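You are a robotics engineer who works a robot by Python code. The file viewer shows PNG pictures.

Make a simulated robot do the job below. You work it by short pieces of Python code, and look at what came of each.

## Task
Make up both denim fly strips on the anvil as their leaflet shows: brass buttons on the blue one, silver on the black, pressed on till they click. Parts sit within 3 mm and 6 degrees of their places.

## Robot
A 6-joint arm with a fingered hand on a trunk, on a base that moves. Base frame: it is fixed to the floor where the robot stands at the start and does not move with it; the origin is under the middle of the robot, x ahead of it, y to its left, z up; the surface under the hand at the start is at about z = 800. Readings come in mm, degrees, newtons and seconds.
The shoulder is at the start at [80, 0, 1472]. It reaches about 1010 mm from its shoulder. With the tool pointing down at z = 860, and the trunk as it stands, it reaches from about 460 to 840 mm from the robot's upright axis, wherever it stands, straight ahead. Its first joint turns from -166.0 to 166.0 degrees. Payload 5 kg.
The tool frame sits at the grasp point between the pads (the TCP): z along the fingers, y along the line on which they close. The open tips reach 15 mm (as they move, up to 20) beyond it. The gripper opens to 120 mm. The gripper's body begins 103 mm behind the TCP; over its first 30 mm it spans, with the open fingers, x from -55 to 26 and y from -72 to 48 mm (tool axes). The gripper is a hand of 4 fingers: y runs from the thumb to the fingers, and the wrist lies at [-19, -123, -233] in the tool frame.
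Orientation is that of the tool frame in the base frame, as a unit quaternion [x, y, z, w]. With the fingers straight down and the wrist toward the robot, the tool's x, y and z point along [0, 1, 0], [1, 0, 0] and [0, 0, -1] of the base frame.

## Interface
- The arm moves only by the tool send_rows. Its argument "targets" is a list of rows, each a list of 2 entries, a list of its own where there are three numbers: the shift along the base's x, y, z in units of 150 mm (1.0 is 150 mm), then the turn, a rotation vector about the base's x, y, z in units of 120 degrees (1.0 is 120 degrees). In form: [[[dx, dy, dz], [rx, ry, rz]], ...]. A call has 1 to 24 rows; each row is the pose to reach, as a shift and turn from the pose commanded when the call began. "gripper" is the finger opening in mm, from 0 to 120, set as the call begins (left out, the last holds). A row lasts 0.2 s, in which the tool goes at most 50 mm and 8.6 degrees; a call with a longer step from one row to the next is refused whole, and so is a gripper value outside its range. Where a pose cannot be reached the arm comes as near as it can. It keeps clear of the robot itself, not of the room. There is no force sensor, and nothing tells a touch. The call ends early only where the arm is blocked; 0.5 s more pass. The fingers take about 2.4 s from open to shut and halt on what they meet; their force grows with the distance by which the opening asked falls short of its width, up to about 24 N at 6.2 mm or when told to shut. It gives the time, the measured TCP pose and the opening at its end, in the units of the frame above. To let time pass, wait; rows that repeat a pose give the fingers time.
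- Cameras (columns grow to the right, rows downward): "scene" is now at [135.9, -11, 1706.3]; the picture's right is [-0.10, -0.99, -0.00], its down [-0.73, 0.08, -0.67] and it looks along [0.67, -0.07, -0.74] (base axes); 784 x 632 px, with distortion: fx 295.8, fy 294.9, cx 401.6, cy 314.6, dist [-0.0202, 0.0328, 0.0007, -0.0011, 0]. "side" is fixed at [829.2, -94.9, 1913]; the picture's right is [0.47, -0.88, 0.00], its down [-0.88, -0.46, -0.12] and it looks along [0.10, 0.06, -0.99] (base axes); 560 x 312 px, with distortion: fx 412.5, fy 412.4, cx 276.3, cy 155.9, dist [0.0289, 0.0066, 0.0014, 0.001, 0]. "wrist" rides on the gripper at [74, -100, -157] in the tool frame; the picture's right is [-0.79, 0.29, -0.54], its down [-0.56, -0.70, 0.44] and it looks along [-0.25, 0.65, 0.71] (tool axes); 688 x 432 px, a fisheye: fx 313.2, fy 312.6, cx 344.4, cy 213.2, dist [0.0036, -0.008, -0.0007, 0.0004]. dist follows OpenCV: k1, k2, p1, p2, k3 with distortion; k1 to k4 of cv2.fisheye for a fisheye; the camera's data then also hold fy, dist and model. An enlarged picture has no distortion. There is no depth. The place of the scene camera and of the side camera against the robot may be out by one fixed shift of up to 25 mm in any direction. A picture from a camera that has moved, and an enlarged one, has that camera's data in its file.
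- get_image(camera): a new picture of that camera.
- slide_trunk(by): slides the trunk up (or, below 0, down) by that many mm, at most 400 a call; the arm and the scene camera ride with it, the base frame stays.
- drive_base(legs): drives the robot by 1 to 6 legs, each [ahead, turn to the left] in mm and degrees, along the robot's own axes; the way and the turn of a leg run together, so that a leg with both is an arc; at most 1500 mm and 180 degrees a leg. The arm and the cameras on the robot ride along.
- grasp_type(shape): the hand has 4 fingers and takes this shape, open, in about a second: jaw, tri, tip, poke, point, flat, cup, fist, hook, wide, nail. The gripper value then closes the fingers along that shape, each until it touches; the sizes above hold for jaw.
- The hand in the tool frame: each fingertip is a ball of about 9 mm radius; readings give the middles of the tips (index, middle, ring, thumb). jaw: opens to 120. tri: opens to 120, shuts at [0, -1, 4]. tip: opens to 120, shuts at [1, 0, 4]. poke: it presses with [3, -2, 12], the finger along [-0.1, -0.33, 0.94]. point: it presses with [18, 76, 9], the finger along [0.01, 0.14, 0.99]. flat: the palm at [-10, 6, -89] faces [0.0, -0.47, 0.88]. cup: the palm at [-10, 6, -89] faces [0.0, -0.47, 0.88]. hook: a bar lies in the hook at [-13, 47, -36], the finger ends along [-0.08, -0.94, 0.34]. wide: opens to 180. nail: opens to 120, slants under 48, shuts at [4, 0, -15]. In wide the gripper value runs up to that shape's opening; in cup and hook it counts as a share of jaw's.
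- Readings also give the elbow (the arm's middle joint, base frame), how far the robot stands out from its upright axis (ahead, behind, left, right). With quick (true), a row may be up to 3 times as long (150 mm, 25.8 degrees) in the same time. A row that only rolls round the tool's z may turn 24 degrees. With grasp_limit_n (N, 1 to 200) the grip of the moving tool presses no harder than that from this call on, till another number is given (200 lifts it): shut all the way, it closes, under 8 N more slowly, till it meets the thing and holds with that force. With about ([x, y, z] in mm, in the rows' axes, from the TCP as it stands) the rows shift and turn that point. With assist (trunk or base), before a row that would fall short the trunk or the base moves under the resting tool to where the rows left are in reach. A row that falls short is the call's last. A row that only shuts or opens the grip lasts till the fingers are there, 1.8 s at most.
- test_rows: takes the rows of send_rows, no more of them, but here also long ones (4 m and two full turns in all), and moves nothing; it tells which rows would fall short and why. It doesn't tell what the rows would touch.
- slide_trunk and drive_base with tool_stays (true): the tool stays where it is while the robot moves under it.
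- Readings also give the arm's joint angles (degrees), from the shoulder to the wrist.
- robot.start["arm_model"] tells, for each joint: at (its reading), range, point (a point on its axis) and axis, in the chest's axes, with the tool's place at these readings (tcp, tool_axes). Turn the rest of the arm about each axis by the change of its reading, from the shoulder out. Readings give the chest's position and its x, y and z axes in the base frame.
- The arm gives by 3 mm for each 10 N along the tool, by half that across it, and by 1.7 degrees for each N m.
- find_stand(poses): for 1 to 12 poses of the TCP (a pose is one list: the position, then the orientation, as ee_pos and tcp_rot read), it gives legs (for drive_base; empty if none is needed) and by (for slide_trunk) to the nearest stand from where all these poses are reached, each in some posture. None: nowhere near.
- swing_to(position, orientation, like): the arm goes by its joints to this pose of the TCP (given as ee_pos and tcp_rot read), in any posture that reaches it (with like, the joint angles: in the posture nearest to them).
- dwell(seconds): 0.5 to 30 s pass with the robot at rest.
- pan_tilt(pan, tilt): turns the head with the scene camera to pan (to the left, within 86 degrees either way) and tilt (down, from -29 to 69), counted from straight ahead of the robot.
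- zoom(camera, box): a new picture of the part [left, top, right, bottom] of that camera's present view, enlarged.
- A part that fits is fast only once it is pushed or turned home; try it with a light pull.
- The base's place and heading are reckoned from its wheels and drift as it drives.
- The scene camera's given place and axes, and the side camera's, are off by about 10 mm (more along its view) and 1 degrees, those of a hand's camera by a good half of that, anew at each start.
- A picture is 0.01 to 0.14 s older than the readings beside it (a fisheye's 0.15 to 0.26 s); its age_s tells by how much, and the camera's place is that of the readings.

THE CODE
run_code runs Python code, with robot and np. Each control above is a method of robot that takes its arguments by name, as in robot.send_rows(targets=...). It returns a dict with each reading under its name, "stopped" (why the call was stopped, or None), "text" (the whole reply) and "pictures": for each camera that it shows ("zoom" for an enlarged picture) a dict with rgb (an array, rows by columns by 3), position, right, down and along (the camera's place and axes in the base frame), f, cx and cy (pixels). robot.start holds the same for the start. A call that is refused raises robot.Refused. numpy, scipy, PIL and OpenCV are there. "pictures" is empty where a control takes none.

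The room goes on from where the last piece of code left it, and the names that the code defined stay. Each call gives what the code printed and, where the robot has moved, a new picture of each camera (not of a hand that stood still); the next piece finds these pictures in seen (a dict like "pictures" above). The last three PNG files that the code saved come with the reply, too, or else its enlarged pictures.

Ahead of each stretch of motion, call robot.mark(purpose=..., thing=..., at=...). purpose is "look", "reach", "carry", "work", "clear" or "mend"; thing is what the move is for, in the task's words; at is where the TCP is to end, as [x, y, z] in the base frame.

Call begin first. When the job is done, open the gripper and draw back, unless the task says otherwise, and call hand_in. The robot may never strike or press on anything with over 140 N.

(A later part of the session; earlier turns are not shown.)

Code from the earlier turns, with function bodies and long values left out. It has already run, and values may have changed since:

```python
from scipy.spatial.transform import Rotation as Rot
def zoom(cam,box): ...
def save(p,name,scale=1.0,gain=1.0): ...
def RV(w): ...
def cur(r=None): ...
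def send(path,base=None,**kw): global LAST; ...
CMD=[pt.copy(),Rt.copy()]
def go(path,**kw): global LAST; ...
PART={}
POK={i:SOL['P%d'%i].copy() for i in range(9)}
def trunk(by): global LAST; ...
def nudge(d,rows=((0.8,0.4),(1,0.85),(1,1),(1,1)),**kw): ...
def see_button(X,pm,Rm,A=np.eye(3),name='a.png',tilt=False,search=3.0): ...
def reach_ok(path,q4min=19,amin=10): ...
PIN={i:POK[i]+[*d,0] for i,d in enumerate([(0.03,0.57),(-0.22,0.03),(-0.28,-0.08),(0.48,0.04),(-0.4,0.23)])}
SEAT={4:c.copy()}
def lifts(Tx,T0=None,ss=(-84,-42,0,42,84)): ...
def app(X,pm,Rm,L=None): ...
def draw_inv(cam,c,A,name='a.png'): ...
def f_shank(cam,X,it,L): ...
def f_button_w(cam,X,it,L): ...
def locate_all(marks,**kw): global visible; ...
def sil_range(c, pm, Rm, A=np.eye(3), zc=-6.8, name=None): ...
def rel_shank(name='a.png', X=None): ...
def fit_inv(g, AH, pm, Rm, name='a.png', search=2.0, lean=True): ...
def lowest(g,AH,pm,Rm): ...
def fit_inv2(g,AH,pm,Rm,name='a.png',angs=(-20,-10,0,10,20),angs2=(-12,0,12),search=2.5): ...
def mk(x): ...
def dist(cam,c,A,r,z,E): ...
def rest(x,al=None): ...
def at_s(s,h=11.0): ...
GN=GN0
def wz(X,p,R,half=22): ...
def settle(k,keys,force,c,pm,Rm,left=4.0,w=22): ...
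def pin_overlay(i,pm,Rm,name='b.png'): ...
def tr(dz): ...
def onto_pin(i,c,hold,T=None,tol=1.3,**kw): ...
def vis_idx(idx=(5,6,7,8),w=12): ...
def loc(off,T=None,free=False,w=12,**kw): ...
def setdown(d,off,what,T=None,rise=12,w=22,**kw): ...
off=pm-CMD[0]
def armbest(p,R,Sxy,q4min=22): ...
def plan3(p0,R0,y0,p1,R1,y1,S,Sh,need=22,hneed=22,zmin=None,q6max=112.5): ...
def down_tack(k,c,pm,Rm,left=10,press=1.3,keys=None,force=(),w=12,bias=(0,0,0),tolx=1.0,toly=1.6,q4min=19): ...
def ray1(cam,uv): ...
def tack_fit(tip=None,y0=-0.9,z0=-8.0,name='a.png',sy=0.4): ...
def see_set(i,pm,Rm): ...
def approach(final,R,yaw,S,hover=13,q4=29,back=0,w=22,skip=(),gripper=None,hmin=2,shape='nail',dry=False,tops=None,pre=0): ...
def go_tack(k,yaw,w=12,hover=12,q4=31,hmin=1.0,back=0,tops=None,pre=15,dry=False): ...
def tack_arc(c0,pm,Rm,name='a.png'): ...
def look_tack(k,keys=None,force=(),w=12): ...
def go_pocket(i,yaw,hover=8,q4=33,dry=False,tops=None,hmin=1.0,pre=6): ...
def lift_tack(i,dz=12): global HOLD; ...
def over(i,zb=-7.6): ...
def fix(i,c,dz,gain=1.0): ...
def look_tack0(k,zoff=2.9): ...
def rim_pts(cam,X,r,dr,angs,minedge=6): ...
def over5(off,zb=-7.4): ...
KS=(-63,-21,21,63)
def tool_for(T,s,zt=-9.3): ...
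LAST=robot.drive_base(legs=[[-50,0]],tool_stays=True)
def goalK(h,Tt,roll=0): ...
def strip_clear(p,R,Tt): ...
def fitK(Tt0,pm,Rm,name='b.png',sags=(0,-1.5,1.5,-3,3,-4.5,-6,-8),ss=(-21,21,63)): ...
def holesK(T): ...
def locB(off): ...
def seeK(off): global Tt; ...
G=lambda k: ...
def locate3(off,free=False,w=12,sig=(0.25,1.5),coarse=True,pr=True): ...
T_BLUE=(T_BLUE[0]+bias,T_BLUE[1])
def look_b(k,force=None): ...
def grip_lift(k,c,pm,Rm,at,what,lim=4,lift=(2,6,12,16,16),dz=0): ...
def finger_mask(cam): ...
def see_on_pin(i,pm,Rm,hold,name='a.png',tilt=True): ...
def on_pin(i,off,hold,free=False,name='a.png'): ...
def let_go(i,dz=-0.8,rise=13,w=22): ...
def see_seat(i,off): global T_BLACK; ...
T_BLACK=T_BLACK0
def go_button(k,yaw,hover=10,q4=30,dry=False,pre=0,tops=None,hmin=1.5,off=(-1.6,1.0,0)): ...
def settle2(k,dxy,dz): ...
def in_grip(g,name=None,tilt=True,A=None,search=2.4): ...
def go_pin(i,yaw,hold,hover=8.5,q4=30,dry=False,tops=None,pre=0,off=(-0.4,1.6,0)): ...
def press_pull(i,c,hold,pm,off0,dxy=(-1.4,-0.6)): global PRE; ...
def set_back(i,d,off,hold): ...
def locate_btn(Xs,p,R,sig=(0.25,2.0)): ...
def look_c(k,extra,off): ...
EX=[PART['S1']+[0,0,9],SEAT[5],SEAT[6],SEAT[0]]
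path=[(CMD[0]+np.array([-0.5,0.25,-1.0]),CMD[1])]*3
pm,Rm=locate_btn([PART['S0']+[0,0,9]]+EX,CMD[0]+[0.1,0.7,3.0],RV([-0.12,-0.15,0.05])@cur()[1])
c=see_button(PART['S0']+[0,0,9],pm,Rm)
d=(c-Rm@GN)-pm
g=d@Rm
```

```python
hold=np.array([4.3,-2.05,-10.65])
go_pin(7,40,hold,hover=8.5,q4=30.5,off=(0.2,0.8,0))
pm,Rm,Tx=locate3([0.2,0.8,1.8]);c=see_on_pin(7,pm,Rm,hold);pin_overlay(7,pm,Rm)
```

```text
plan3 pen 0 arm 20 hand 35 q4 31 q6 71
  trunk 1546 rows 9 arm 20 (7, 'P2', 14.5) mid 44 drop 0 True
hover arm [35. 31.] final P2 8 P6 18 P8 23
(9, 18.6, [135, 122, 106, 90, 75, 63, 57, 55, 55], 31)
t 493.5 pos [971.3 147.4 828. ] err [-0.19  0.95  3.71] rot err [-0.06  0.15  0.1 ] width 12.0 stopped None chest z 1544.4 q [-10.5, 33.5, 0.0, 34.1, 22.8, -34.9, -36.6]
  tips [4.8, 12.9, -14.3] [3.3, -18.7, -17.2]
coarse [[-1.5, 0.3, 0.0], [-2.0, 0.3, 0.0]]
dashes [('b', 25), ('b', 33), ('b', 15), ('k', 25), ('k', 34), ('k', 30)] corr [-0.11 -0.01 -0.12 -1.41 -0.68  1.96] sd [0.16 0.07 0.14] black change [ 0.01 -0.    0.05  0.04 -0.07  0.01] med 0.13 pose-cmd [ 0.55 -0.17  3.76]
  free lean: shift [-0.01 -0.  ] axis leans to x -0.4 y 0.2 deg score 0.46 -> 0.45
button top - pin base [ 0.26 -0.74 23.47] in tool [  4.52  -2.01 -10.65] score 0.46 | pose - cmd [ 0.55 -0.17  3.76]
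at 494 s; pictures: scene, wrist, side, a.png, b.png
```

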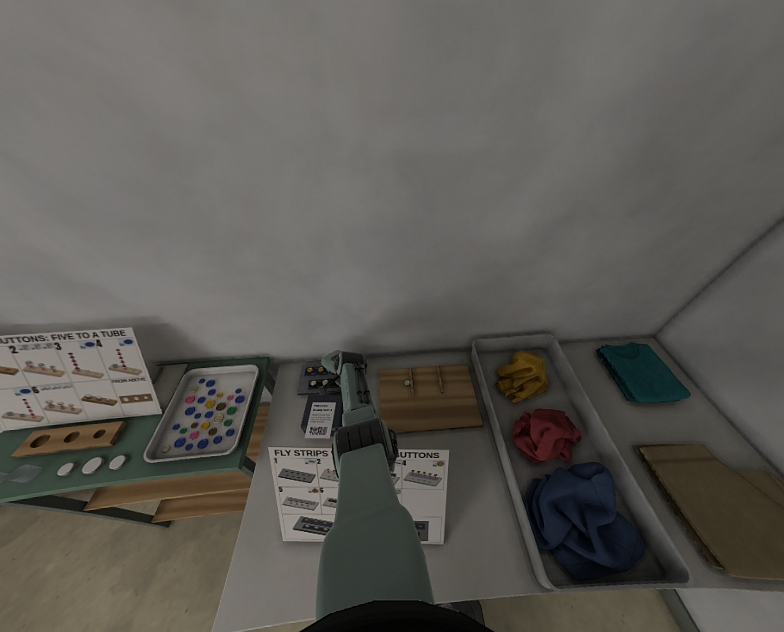

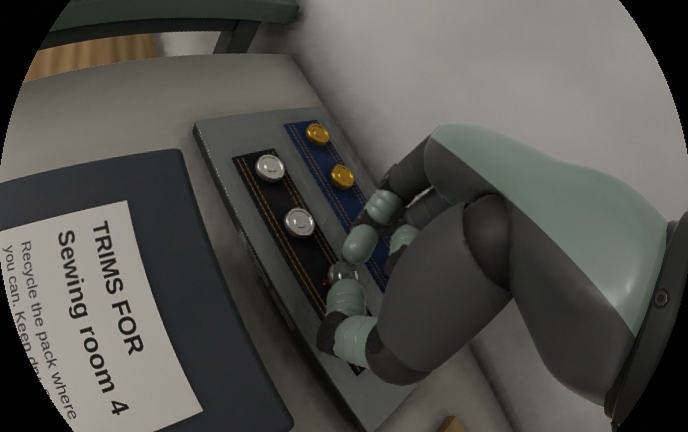

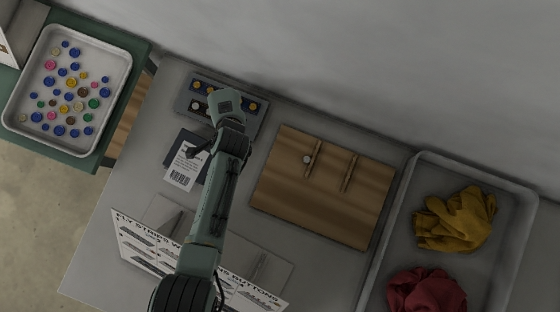

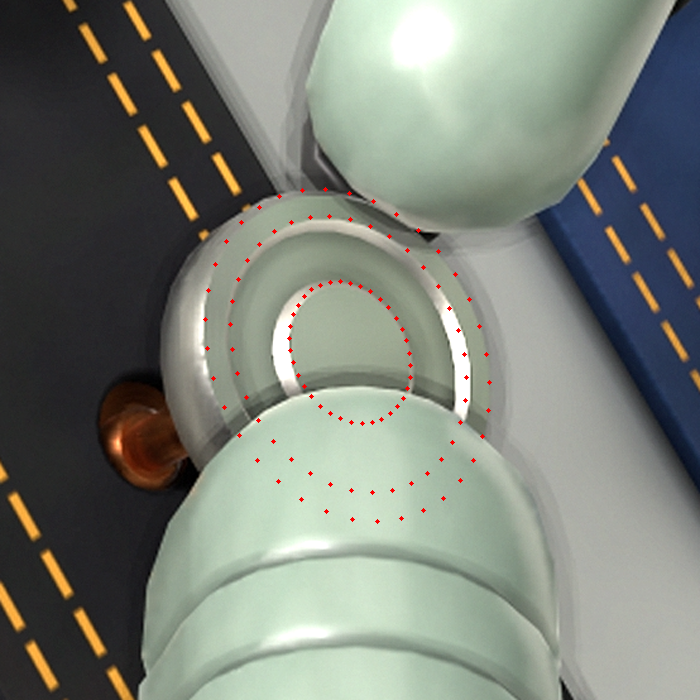

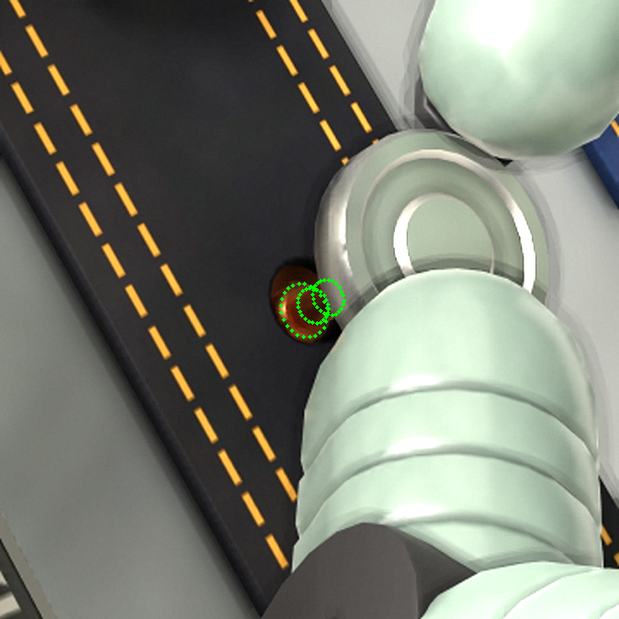

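```python
nudge((-0.1,0.45,-2.8),rows=((1,0.6),(1,1),(1,1),(1,1)));pm,Rm,Tx=locate3([0.4,0.2,3.0]);c=see_on_pin(7,pm,Rm,hold)
if np.hypot(*(c-PIN[7])[:2])<0.9:
    o=pm-CMD[0];tr(12.8-(c-PIN[7])[2]);pm,Rm,Tx=locate3(o);c=see_on_pin(7,pm,Rm,hold)
```

```text
t 494.8 pos [970.2 147.8 825.5] err [-1.19  0.9   4.01] rot err [-0.21  0.1   0.1 ] width 0.0 stopped None chest z 1544.5 q [-10.4, 34.1, 0.0, 32.4, 23.4, -33.9, -37.4]
  tips [6.3, 5.5, -13.8] [3.1, -10.9, -16.4]
coarse [[-0.3, 0.7, 0.0], [-0.7, 1.1, 0.0]]
dashes [('b', 26), ('b', 33), ('b', 13), ('k', 22), ('k', 34), ('k', 29)] corr [-0.07 -0.14 -0.15 -0.55  0.03  0.39] sd [0.16 0.07 0.15] black change [ 0.01 -0.    0.01 -0.01  0.04  0.02] med 0.11 pose-cmd [ 0.35 -0.65  3.39]
  free lean: shift [0.06 0.01] axis leans to x -1.0 y 0.6 deg score 0.11 -> 0.11
button top - pin base [ 0.18 -0.8  20.28] in tool [  4.33  -1.85 -10.65] score 0.11 | pose - cmd [ 0.35 -0.65  3.39]
trunk -7.5 pos [969.6, 145.5, 819.7] err [-1.79 -1.4   5.71] chest z 1536.7 q [-10.3, 33.5, 0.0, 33.8, 23.1, -34.8, -37.1] None
coarse [[0.9, 1.6, 0.0], [-0.1, 1.5, 0.0]]
dashes [('b', 26), ('b', 33), ('b', 11), ('k', 3), ('k', 19), ('k', 34), ('k', 29)] corr [ 0.28 -0.74  0.13 -0.3  -0.11  0.8 ] sd [0.19 0.08 0.14] black change [-0.06  0.23  0.47  0.74  0.34 -0.  ] med 0.27 pose-cmd [-0.35 -2.3   4.18]
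  free lean: shift [-0.07 -0.01] axis leans to x -0.3 y -3.2 deg score 0.11 -> 0.11
button top - pin base [-2.39 -3.48 13.55] in tool [  4.76  -3.79 -10.67] score 0.11 | pose - cmd [-0.35 -2.3   4.18]
at 497 s; pictures: scene, wrist, side, a.png
```

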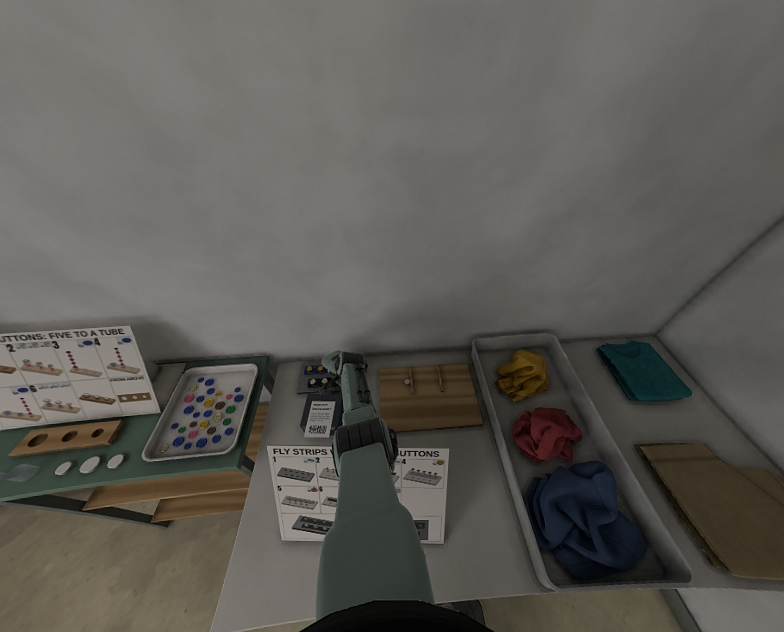

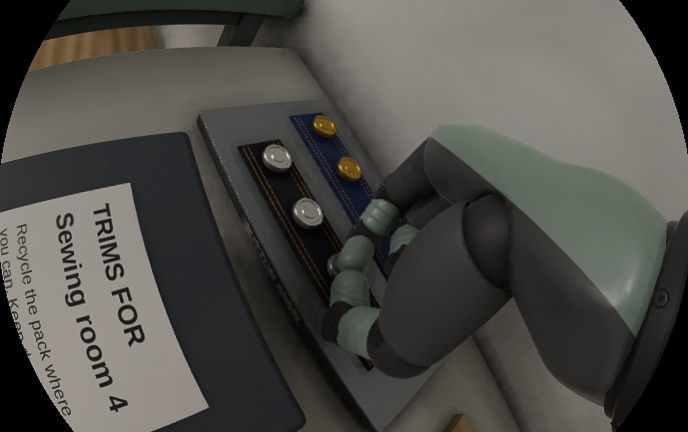

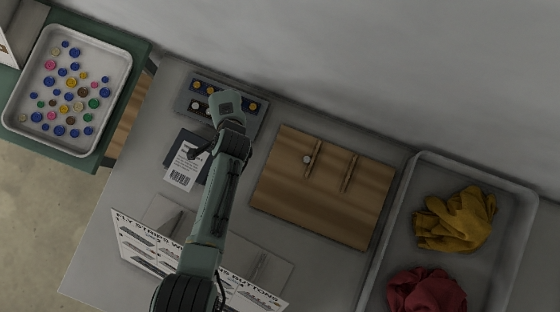

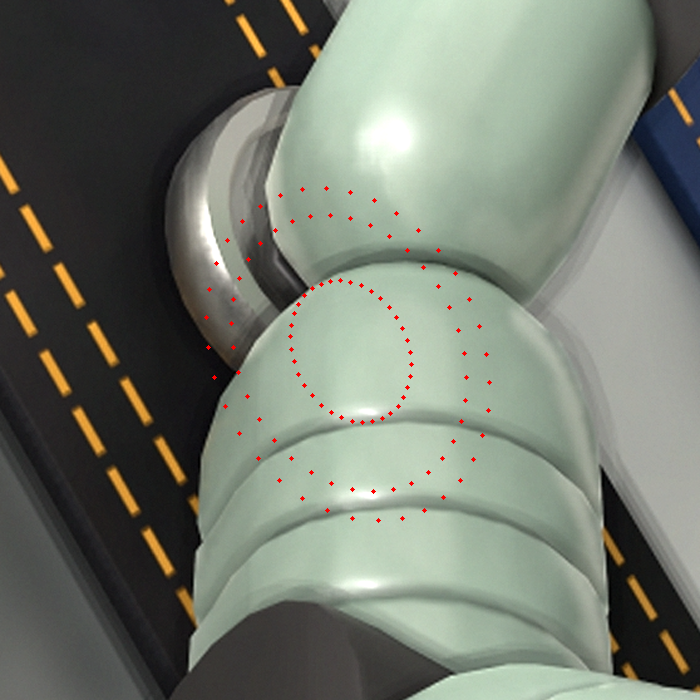

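```python
import inspect
print(cur() if callable(cur) else cur)
print(CMD)
print('off',off, 'hold',hold, 'GN',GN)
```

```text
(array([969.6, 145.5, 819.7]), array([[-0.64,  0.76, -0.  ],
       [ 0.76,  0.64, -0.  ],
       [ 0.  , -0.  , -1.  ]]))
[array([971.39, 146.9 , 813.99]), array([[-0.64,  0.77,  0.  ],
       [ 0.77,  0.64,  0.  ],
       [ 0.  ,  0.  , -1.  ]])]
off [-0.75 -1.6   3.26] hold [  4.3   -2.05 -10.65] GN [  4.2  -0.9 -10.9]
at 497 s; pictures: none, as the robot has not moved
```

```python
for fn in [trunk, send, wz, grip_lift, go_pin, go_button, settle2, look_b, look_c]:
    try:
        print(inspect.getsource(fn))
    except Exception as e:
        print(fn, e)
print(LAST['text'])
pm,Rm,Tx=locate3([-0.35,-2.3,4.2],w=0)
print(pm,pm-CMD[0])
c=see_button(PIN[7]+[0,0,12.2],pm,Rm,tilt=True)
q=wz(PIN[7]+[0,0,10],pm,Rm,60);save(q['rgb'],'b.png',1)
```

```text
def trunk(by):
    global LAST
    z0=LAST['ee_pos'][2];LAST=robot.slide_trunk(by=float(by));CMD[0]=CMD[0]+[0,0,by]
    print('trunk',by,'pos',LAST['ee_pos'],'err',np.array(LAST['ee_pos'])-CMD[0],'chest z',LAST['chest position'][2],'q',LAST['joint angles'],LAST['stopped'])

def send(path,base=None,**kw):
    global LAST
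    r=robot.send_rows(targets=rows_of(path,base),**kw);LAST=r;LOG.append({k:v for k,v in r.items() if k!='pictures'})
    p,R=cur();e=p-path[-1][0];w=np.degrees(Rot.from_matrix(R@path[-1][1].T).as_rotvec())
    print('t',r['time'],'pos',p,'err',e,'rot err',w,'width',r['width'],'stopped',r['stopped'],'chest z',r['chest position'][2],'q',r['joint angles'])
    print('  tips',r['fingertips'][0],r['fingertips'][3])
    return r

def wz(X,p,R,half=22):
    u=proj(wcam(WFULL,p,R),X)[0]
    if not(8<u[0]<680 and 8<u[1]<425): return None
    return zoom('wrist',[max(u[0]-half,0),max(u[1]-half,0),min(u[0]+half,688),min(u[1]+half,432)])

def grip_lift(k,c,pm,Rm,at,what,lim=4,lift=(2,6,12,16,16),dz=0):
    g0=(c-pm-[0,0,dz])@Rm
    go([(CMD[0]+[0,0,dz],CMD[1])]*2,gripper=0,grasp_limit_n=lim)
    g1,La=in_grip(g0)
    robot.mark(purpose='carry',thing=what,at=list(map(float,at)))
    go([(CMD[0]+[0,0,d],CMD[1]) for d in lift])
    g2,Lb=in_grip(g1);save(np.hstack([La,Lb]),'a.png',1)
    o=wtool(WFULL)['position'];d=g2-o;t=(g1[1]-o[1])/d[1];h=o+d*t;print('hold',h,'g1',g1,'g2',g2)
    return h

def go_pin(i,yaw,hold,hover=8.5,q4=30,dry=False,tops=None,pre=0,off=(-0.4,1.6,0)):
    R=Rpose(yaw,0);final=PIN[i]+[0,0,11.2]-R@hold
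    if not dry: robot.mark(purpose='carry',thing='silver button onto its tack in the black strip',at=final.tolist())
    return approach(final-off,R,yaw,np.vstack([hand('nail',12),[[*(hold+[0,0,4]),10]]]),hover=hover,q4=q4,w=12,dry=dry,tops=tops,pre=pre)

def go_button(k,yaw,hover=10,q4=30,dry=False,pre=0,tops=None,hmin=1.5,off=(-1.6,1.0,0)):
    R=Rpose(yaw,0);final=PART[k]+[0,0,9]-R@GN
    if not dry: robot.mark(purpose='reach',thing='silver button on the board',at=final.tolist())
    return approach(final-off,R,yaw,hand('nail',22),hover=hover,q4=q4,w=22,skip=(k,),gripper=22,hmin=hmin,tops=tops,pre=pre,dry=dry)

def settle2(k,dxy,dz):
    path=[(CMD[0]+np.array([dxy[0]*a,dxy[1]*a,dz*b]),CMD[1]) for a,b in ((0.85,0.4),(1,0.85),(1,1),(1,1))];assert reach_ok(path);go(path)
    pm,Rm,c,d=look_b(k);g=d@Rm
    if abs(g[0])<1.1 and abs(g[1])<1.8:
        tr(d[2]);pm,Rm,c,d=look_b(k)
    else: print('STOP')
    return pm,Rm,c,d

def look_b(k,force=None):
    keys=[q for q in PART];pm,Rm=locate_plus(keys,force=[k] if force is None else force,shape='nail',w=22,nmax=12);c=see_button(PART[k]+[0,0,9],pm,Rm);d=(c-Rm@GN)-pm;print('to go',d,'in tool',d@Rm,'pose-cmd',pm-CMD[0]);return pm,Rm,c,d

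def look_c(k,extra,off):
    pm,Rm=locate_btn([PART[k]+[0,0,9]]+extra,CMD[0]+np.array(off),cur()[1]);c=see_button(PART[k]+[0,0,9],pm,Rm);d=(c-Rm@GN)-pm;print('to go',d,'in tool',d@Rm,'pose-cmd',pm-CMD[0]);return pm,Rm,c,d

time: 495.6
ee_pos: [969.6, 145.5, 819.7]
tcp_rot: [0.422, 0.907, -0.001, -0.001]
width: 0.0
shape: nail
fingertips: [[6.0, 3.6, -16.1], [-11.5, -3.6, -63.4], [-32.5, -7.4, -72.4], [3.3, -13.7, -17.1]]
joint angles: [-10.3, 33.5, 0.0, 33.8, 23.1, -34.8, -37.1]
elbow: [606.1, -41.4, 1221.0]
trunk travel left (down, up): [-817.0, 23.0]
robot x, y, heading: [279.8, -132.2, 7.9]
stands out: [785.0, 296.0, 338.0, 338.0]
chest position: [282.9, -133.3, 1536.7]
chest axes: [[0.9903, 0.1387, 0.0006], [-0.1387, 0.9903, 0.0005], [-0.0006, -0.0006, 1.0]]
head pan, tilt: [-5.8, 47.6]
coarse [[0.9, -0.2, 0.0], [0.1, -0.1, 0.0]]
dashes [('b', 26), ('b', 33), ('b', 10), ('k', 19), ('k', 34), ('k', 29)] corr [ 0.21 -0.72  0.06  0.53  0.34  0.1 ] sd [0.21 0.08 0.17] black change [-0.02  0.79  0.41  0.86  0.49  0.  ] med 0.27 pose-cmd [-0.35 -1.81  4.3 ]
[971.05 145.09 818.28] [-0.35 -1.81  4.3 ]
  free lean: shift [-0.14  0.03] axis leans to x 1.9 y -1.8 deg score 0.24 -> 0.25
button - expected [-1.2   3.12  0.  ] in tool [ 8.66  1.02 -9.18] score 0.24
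at 501 s; pictures: a.png, b.png
```

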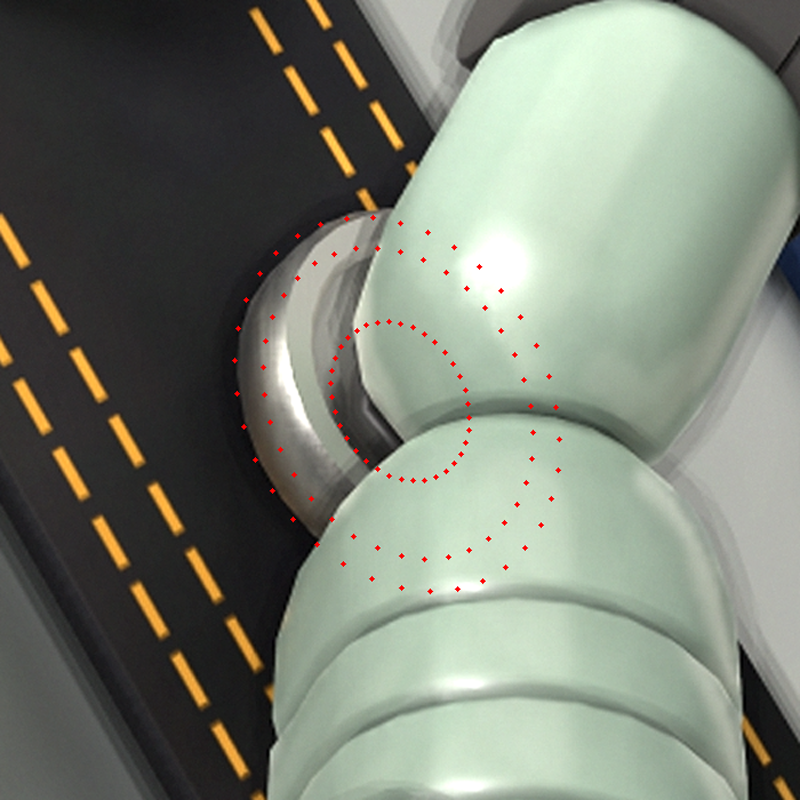

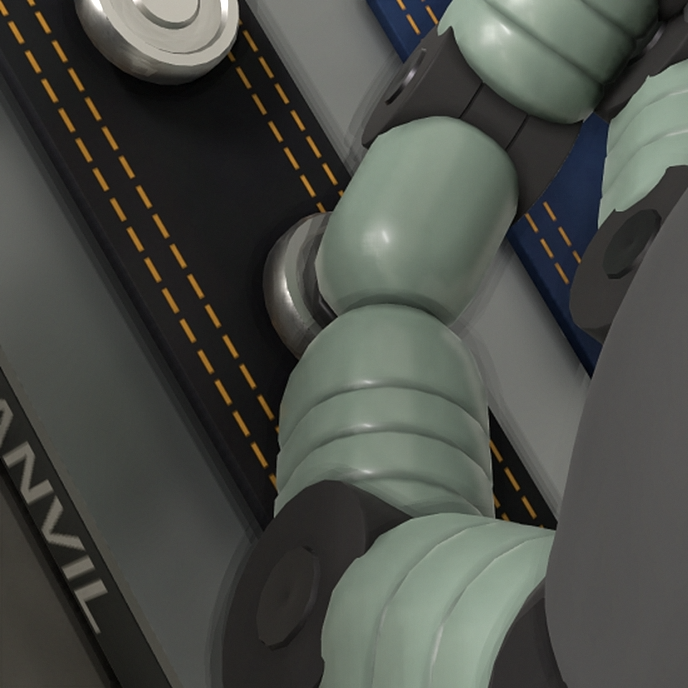

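```python
robot.mark(purpose='mend',thing='silver button that slipped onto its tack',at=(CMD[0]+[0,0,14]).tolist())
go([(CMD[0]+[0,0,z],CMD[1]) for z in (4,9)])
go([(CMD[0]+[0,0,z],CMD[1]) for z in (3,5,5,5)],gripper=22)
pm,Rm,Tx=locate3([0,-0.8,3.4],w=22)
c=see_button(PIN[7]+[0,0,12.2],pm,Rm,tilt=True,search=4)
q=wz(PIN[7]+[0,0,10],pm,Rm,60);save(q['rgb'],'b.png',1)
```

```text
t 501.5 pos [969.7 147.4 827.5] err [-1.69  0.5   4.51] rot err [-0.21  0.1   0.1 ] width 0.0 stopped None chest z 1538.1 q [-10.5, 32.5, 0.0, 37.1, 21.7, -36.7, -35.3]
  tips [6.1, 4.2, -15.0] [3.4, -11.2, -17.3]
t 502.4 pos [969.6 148.7 830.5] err [-1.79  1.8   2.51] rot err [-0.21  0.1   0.1 ] width 22.1 stopped None chest z 1538.2 q [-10.6, 31.9, 0.0, 39.1, 21.0, -38.0, -34.3]
  tips [3.8, 19.7, -14.9] [2.9, -21.0, -15.2]
coarse [[2.9, -0.4, 0.0], [2.5, 0.7, 0.0]]
dashes [('b', 8), ('b', 10), ('k', 25), ('k', 34), ('k', 30)] corr [-0.65 -0.91 -0.1  -0.41  1.77 -1.68] sd [0.3  0.17 0.18] black change [ 0.02 -0.   -0.41 -2.02  1.3   0.01] med 0.14 pose-cmd [-3.1   0.82  1.72]
  free lean: shift [0.04 0.06] axis leans to x -0.2 y -0.2 deg score 0.50 -> 0.49
button - expected [-2.7  0.7  0. ] in tool [ 4.07 -1.37  2.18] score 0.50
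at 502 s; pictures: scene, wrist, side, a.png, b.png
```

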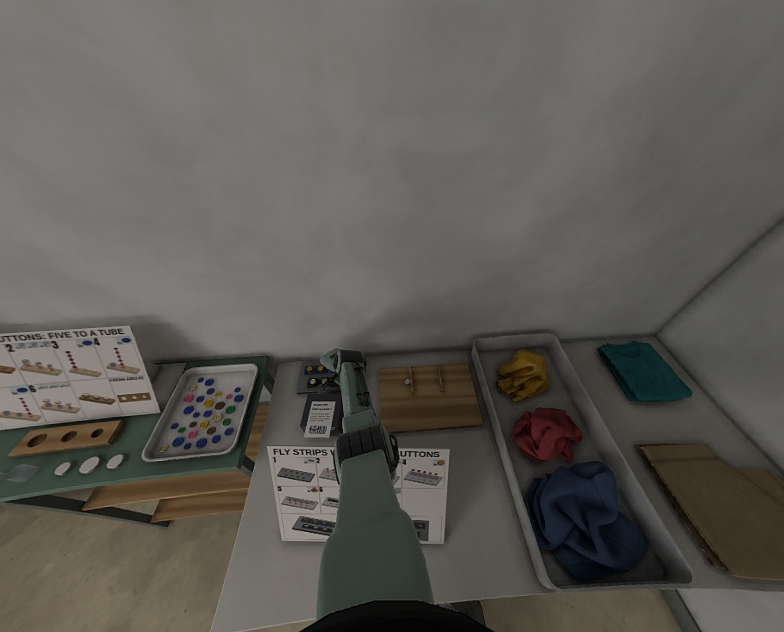

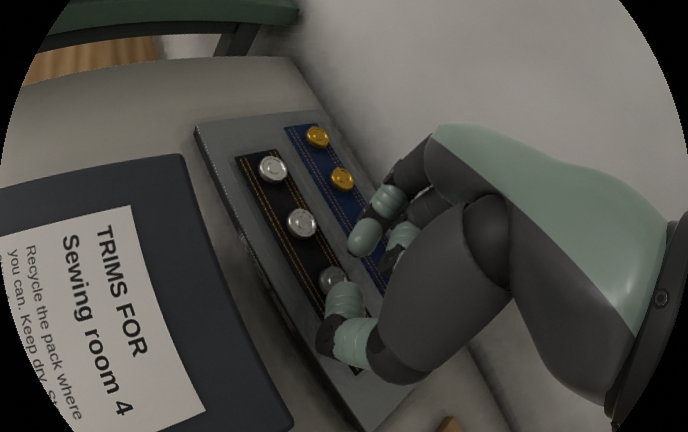

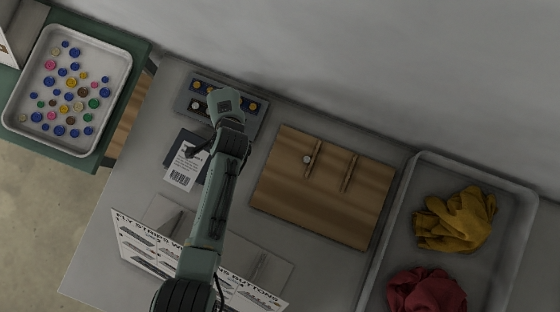

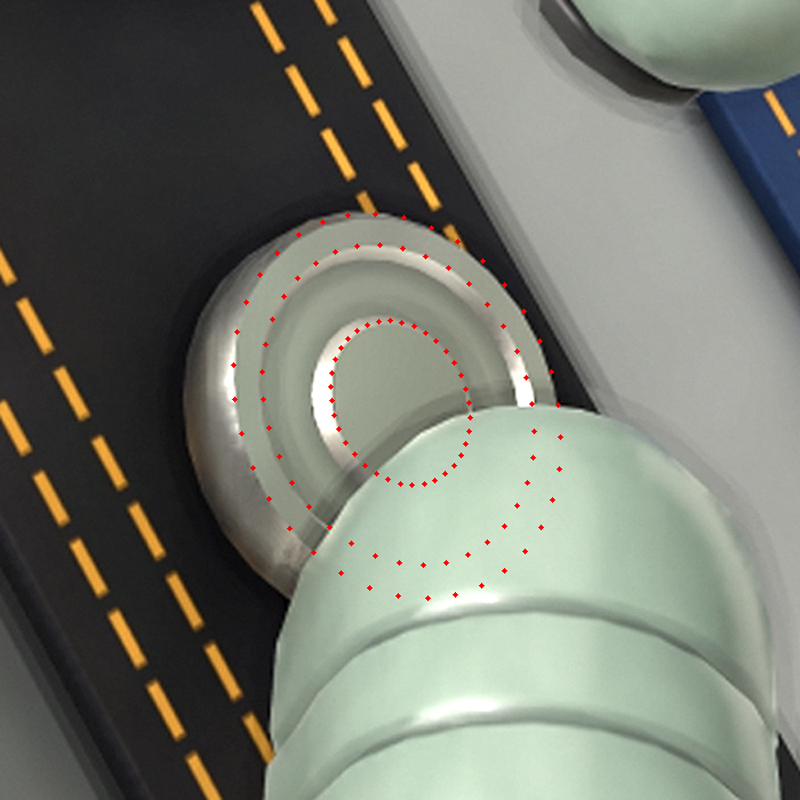

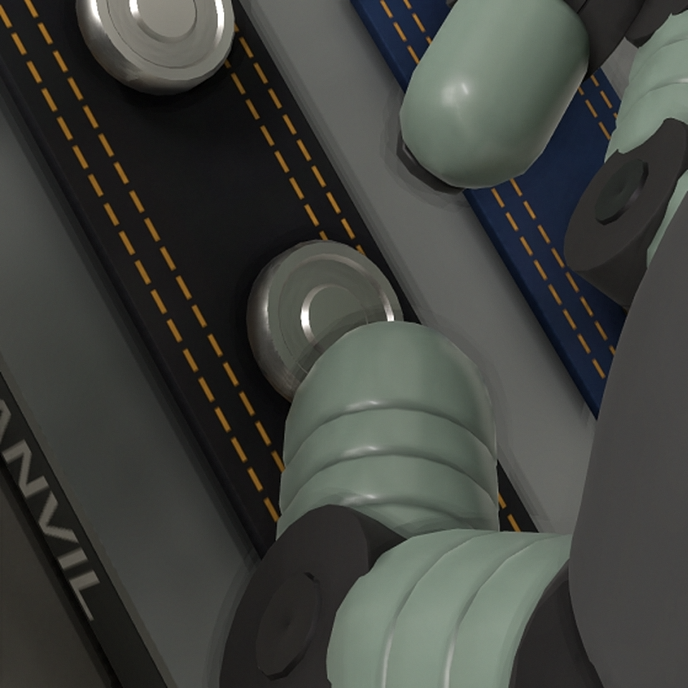

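```python
for o in ([-1,0,3],[0,0,3.2]):
    pm,Rm,Tx=locate3(o,w=22,coarse=False)
    for i in (0,1,5,6):
        c_=see_button(SEAT[i],pm,Rm,name='c.png')
    c=see_button(PIN[7]+[0,0,12.2],pm,Rm,tilt=True,search=4)
    print('---')
print({i:np.round(SEAT[i]-PIN[i],2) for i in SEAT});print(PIN[7],POK[7])
```

```text
dashes [('b', 26), ('b', 33), ('b', 16), ('k', 25), ('k', 34), ('k', 30)] corr [-0.02 -0.53 -0.16  0.73  0.6  -0.8 ] sd [0.23 0.09 0.25] black change [ 0.61  0.01 -0.53  0.74  0.83  0.79] med 0.21 pose-cmd [-0.27  0.6   2.2 ]
button - expected [-0.18 -0.07  0.  ] in tool [ 59.81 103.49   3.61] score 0.82
button - expected [-0.04  0.13  0.  ] in tool [26.32 79.95  3.8 ] score 0.85
button - expected [1.64 1.23 0.  ] in tool [73.64 46.98  3.33] score 0.89
button - expected [1.83 0.63 0.  ] in tool [38.53 23.28  3.53] score 0.85
  free lean: shift [0.02 0.05] axis leans to x -0.3 y -1.0 deg score 0.51 -> 0.50
button - expected [0.5  0.52 0.  ] in tool [ 3.84 -1.07  2.71] score 0.51
---
dashes [('b', 25), ('b', 33), ('b', 16), ('k', 14), ('k', 2)] corr [-0.02 -0.19 -0.14 -0.32  0.48 -0.58] sd [0.21 0.09 0.26] black change [0.01 0.   1.39 0.66 1.12 0.02] med 0.13 pose-cmd [-0.32  0.48  2.62]
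button - expected [-0.16 -0.07  0.  ] in tool [ 59.8  103.67   3.78] score 0.84
button - expected [-0.03  0.07  0.  ] in tool [26.27 80.06  3.95] score 0.86
button - expected [1.89 1.51 0.  ] in tool [73.72 47.52  3.81] score 0.87
button - expected [2.09 0.64 0.  ] in tool [38.4  23.64  3.99] score 0.86
  free lean: shift [-0.02  0.05] axis leans to x -0.4 y -0.6 deg score 0.50 -> 0.51
button - expected [0.8  0.45 0.  ] in tool [ 3.65 -0.76  3.15] score 0.50
---
{4: array([ 1.  ,  0.34, 11.2 ]), 3: array([ 0.41,  0.62, 11.2 ]), 2: array([ 1.01,  0.51, 11.2 ]), 0: array([ 1.59, -0.53, 11.2 ]), 1: array([-0.22,  0.4 , 11.2 ]), 5: array([ 0.42,  0.53, 11.2 ]), 6: array([-0.2 ,  0.43, 11.2 ])}
[967.36 149.23 815.24] [967.84 149.43 815.24]
at 502 s; pictures: c.png, a.png
```

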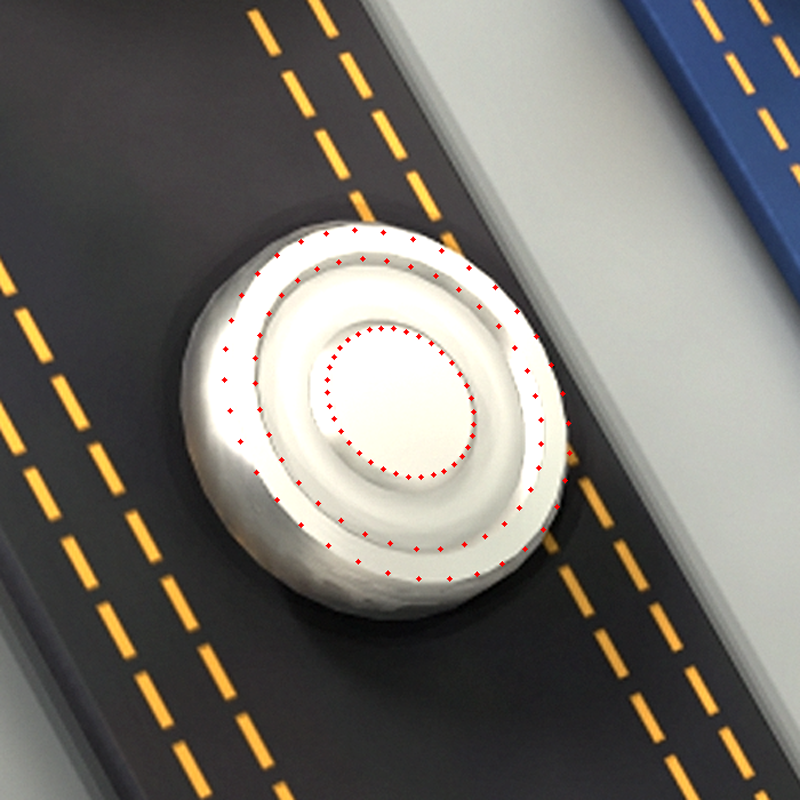

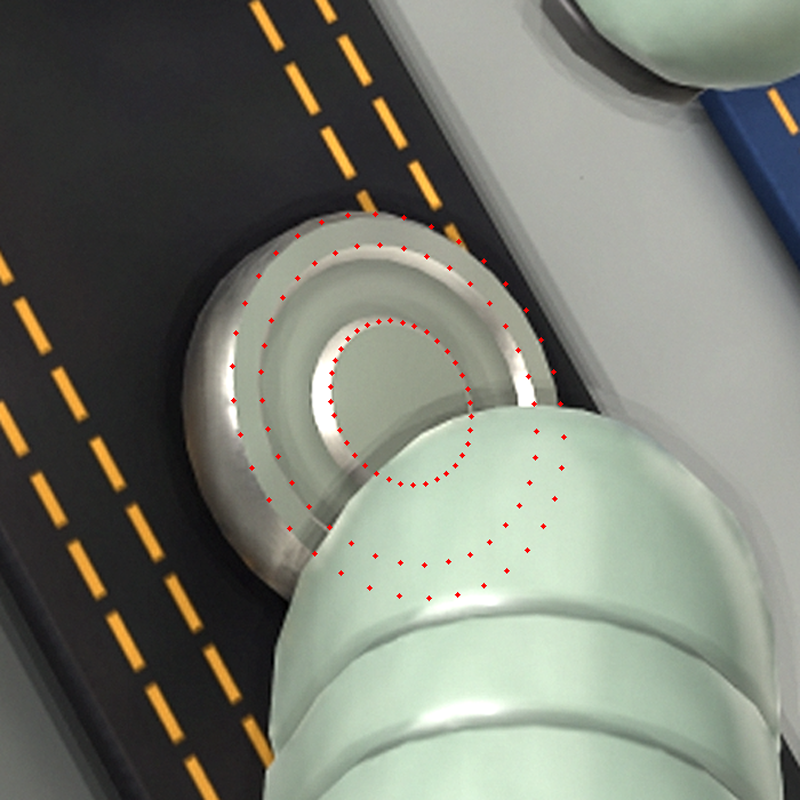

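```python
pm,Rm,Tx=locate3([-0.3,0.55,2.5],w=22,coarse=False,free=True)
print('lifts',lifts(Tx,T_BLACK,KS), 'T_BLACK',T_BLACK[0], 'Tx',Tx[0], Tx[0]-T_BLACK[0]);print(np.degrees(Rot.from_matrix(T_BLACK[1].T@Tx[1]).as_rotvec()))
print(T_BLACK[1]);print(T_BLUE[0])
q=zoom('wrist',[200,110,380,330]);save(q['rgb'],'a.png',1)
q=wz(SEAT[5]+[-5,15,-10],pm,Rm,45);save(q['rgb'],'b.png',1)
q=zoom('side',[165,60,280,150]);save(q['rgb'],'c.png',1)
```

```text
dashes [('b', 26), ('b', 33), ('b', 16), ('k', 25), ('k', 34), ('k', 30)] corr [-0.06 -0.05 -0.14 -0.1  -0.11  0.39] sd [0.2  0.09 0.25] black change [ 0.75  0.65 -0.43  0.47  0.68  1.5 ] med 0.10 pose-cmd [-0.4   0.44  2.89]
lifts [0.68, 1.23, 1.77, 2.32] T_BLACK [965.46 170.69 816.91] Tx [965.84 171.42 818.41] [0.38 0.73 1.5 ]
[ 0.75  0.65 -0.43]
[[ 0.99 -0.13 -0.  ]
 [ 0.13  0.99  0.  ]
 [ 0.   -0.    1.  ]]
[1021.37  177.15  817.07]
at 502 s; pictures: a.png, b.png, c.png
```

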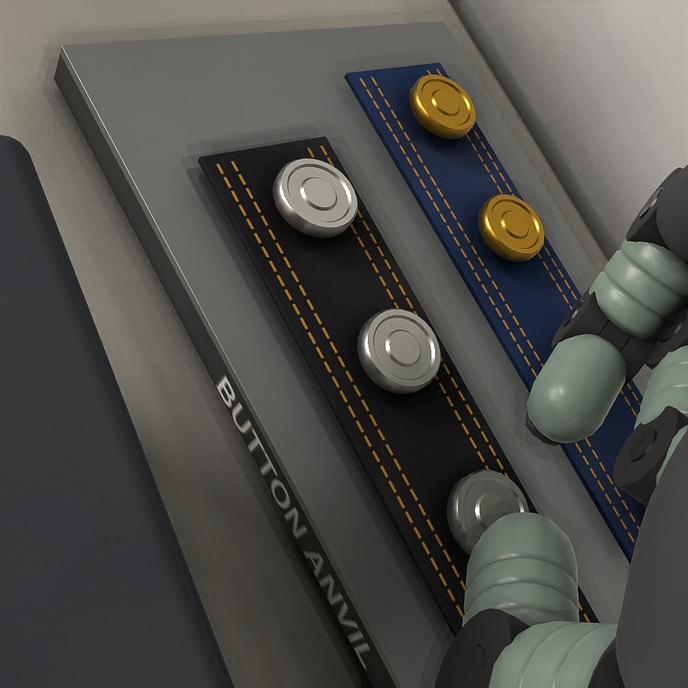

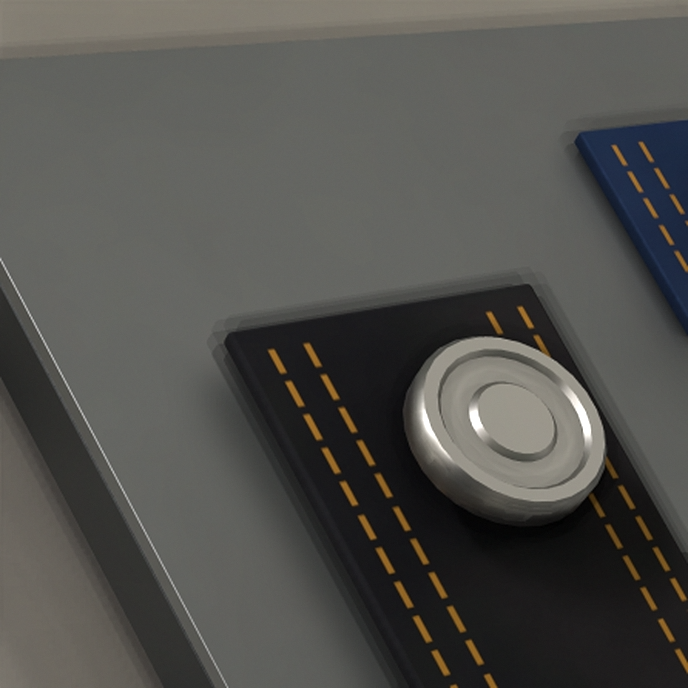

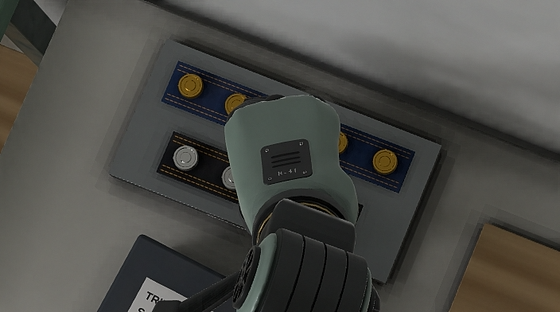

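```python
l=lifts(Tx,T_BLACK,KS)
for i in (5,6):
    c_=see_button(PIN[i]+[0,0,11.2+l[8-i]],pm,Rm,tilt=True,name='c.png');print(i,'now - pocket',c_-POK[i],'before',SEAT[i]-POK[i])
for h in (12.2,13.4):
    c_=see_button(PIN[7]+[0,0,h],pm,Rm,tilt=True,name='c.png');print(7,h,'now - pocket',c_-POK[7])
for i in range(5,9):
    print(i,'hole now - pocket',Tx[0]+Tx[1]@[0,KS[8-i],0]-POK[i],'before',T_BLACK[0]+T_BLACK[1]@[0,KS[8-i],0]-POK[i],'PIN-POK',PIN[i]-POK[i])
import os;print(sorted(os.listdir('.')))
```

```text
  free lean: shift [0.03 0.04] axis leans to x 1.2 y -0.2 deg score 0.88 -> 0.90
button - expected [0.78 0.73 0.  ] in tool [73.66 45.59  1.73] score 0.88
5 now - pocket [ 0.9   0.31 13.52] before [ 0.54  0.11 11.2 ]
  free lean: shift [-0.02 -0.12] axis leans to x 0.7 y -3.1 deg score 0.85 -> 0.91
button - expected [0.75 0.66 0.  ] in tool [38.8  22.58  2.47] score 0.85
6 now - pocket [ 0.6   0.46 12.97] before [-0.35  0.23 11.2 ]
  free lean: shift [ 0.02 -0.06] axis leans to x -0.6 y -0.4 deg score 0.50 -> 0.51
button - expected [0.87 0.42 0.  ] in tool [ 3.55 -0.63  3.43] score 0.50
7 12.2 now - pocket [ 0.39  0.22 12.2 ]
  free lean: shift [-0.01  0.07] axis leans to x 0.3 y -0.5 deg score 0.50 -> 0.51
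button - expected [0.02 0.31 0.  ] in tool [ 4.01 -1.35  2.23] score 0.50
7 13.4 now - pocket [-0.46  0.11 13.4 ]
5 hole now - pocket [0.56 1.19 4.  ] before [-0.28  0.41  1.67] PIN-POK [ 0.12 -0.42  0.  ]
6 hole now - pocket [0.54 1.16 3.45] before [0.01 0.41 1.68] PIN-POK [-0.15 -0.2   0.  ]
7 hole now - pocket [0.52 1.15 2.9 ] before [0.3  0.44 1.68] PIN-POK [-0.48 -0.2   0.  ]
8 hole now - pocket [0.49 1.14 2.35] before [0.58 0.46 1.68] PIN-POK [0.38 0.38 0.  ]
['.link', '.mark', '.new', '.shown', 'a.png', 'b.png', 'c.png', 'now.json', 'pics', 'printed.txt']
at 502 s; pictures: c.png
```

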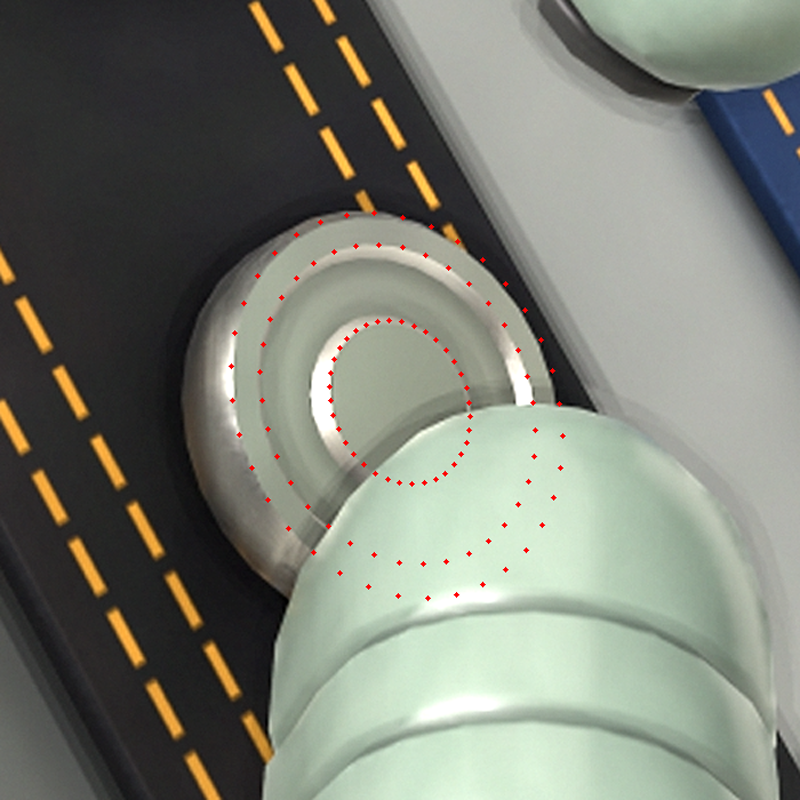

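```python
T_UP=Tx
robot.mark(purpose='mend',thing='silver button that slipped onto its tack',at=(CMD[0]+[0,0,-14]).tolist())
tr(-14.0)
def locate4(off,w=22,Tstart=None):
    global T_BLACK
    keep=T_BLACK
    try:
        if Tstart is not None: T_BLACK=Tstart
        pm,Rm,Tx=locate3(off,free=True,w=w,coarse=False)
    finally: T_BLACK=keep
    print('lifts',lifts(Tx,T_BLACK,KS),'holes - pockets',[np.round((Tx[0]+Tx[1]@[0,KS[8-i],0]-POK[i])[:2],2).tolist() for i in (5,8)])
    return pm,Rm,Tx
pm,Rm,Tx=locate4([0,0,3.1],Tstart=T_UP)
c=see_button(PIN[7]+[0.7,0.4,12.3],pm,Rm,tilt=True);d=(c-Rm@GN)-pm;print('to go',d,'in tool',d@Rm)
```

```text
trunk -14.0 pos [971.1, 149.4, 818.1] err [-0.29  2.5   4.11] chest z 1522.8 q [-10.6, 31.8, 0.0, 39.4, 20.9, -38.2, -34.2] None
dashes [('b', 27), ('b', 33), ('b', 8), ('k', 7), ('k', 24), ('k', 34), ('k', 30)] corr [-0.11  0.03 -0.09  0.17  0.53 -0.5 ] sd [0.24 0.08 0.27] black change [ 0.15  0.08  0.13  0.01 -0.03 -0.01] med 0.17 pose-cmd [0.17 0.53 2.6 ]
lifts [0.5, 1.16, 1.82, 2.48] holes - pockets [[0.44, 1.15], [0.63, 1.14]]
  free lean: shift [-0.05 -0.03] axis leans to x -0.1 y -0.6 deg score 0.67 -> 0.67
button - expected [ 0.16 -0.04  0.  ] in tool [  3.78  -1.21 -10.96] score 0.67
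to go [ 0.03 -0.52  0.06] in tool [-0.42 -0.31 -0.06]
at 503 s; pictures: scene, wrist, side, a.png
```

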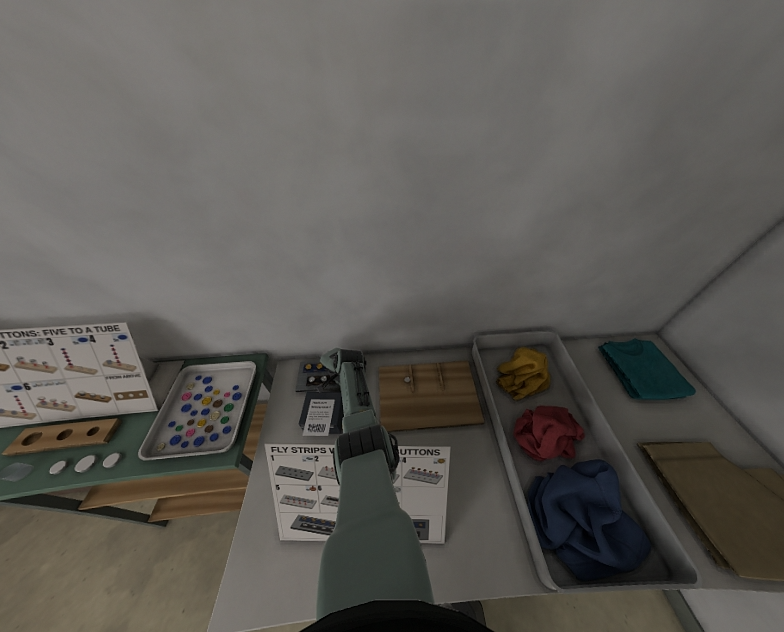

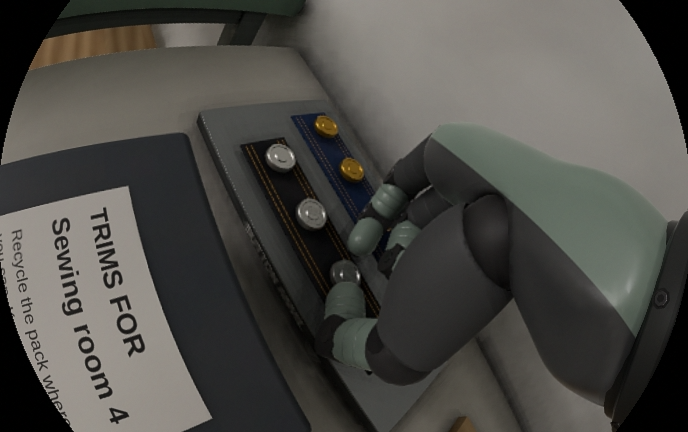

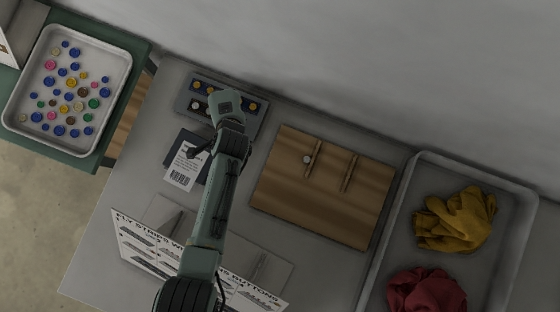

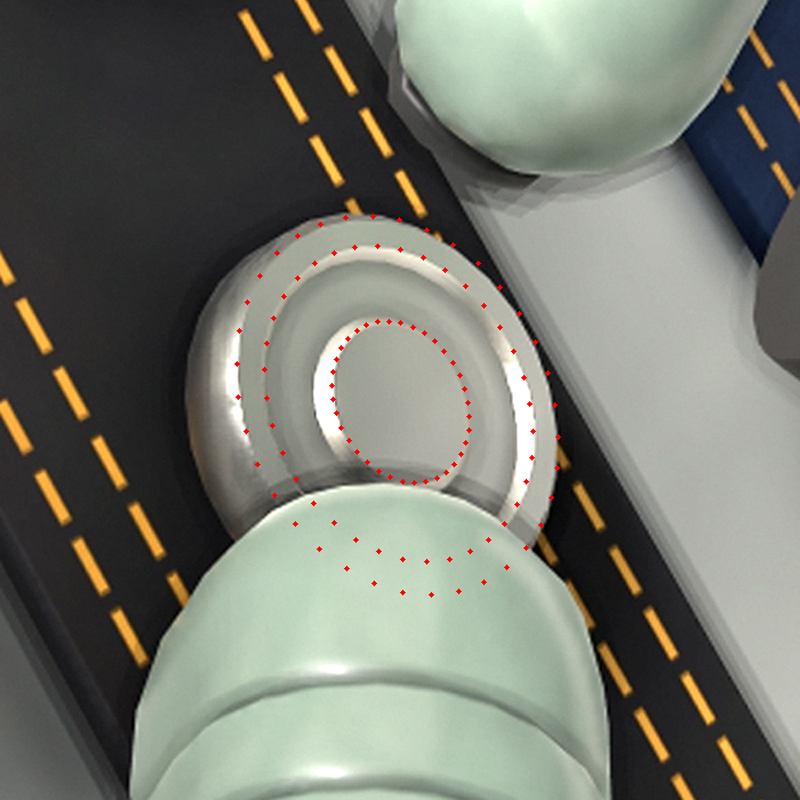

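```python
g0=(c-pm)@Rm
go([(CMD[0].copy(),CMD[1])]*2,gripper=0,grasp_limit_n=4)
pm,Rm,Tx=locate4(pm-CMD[0],w=12,Tstart=Tx)
hold=np.array([4.0,-1.8,-10.9])
c=see_on_pin(7,pm,Rm,hold);print('button - pocket',c-POK[7])
for i in (5,6):
    c_=see_button(PIN[i]+[0,0,11.2+lifts(Tx,T_BLACK,KS)[8-i]],pm,Rm,tilt=True,name='c.png');print(i,'now - pocket',c_-POK[i])
```

```text
t 504.9 pos [971.  149.2 818.1] err [-0.39  2.3   4.11] rot err [-0.1   0.05  0.1 ] width 11.6 stopped None chest z 1522.9 q [-10.6, 31.9, 0.0, 39.2, 20.9, -38.1, -34.3]
  tips [4.9, 13.0, -13.5] [3.4, -18.1, -16.4]
dashes [('b', 27), ('b', 33), ('b', 8), ('k', 6), ('k', 20), ('k', 34), ('k', 30)] corr [-0.12 -0.06 -0.12  0.2  -0.15  0.64] sd [0.23 0.08 0.27] black change [-0.06  0.55 -0.27  0.03 -0.1  -0.02] med 0.13 pose-cmd [0.37 0.39 3.24]
lifts [0.55, 1.16, 1.78, 2.39] holes - pockets [[0.77, 1.09], [0.39, 1.01]]
  free lean: shift [0.01 0.02] axis leans to x 0.3 y -0.7 deg score 0.48 -> 0.49
button top - pin base [-0.3   0.27 12.88] in tool [  4.69  -2.21 -10.9 ] score 0.48 | pose - cmd [0.37 0.39 3.24]
button - pocket [-0.78  0.07 12.88]
  free lean: shift [0.02 0.01] axis leans to x 1.3 y 0.2 deg score 0.84 -> 0.88
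button - expected [1.03 0.55 0.  ] in tool [ 73.85  45.1  -11.94] score 0.84
5 now - pocket [ 1.15  0.13 13.59]
  free lean: shift [-0.21 -0.05] axis leans to x 1.5 y -3.1 deg score 0.83 -> 0.90
button - expected [1.09 0.47 0.  ] in tool [ 38.92  22.15 -11.16] score 0.83
6 now - pocket [ 0.94  0.27 12.98]
at 505 s; pictures: scene, wrist, side, a.png, c.png
```

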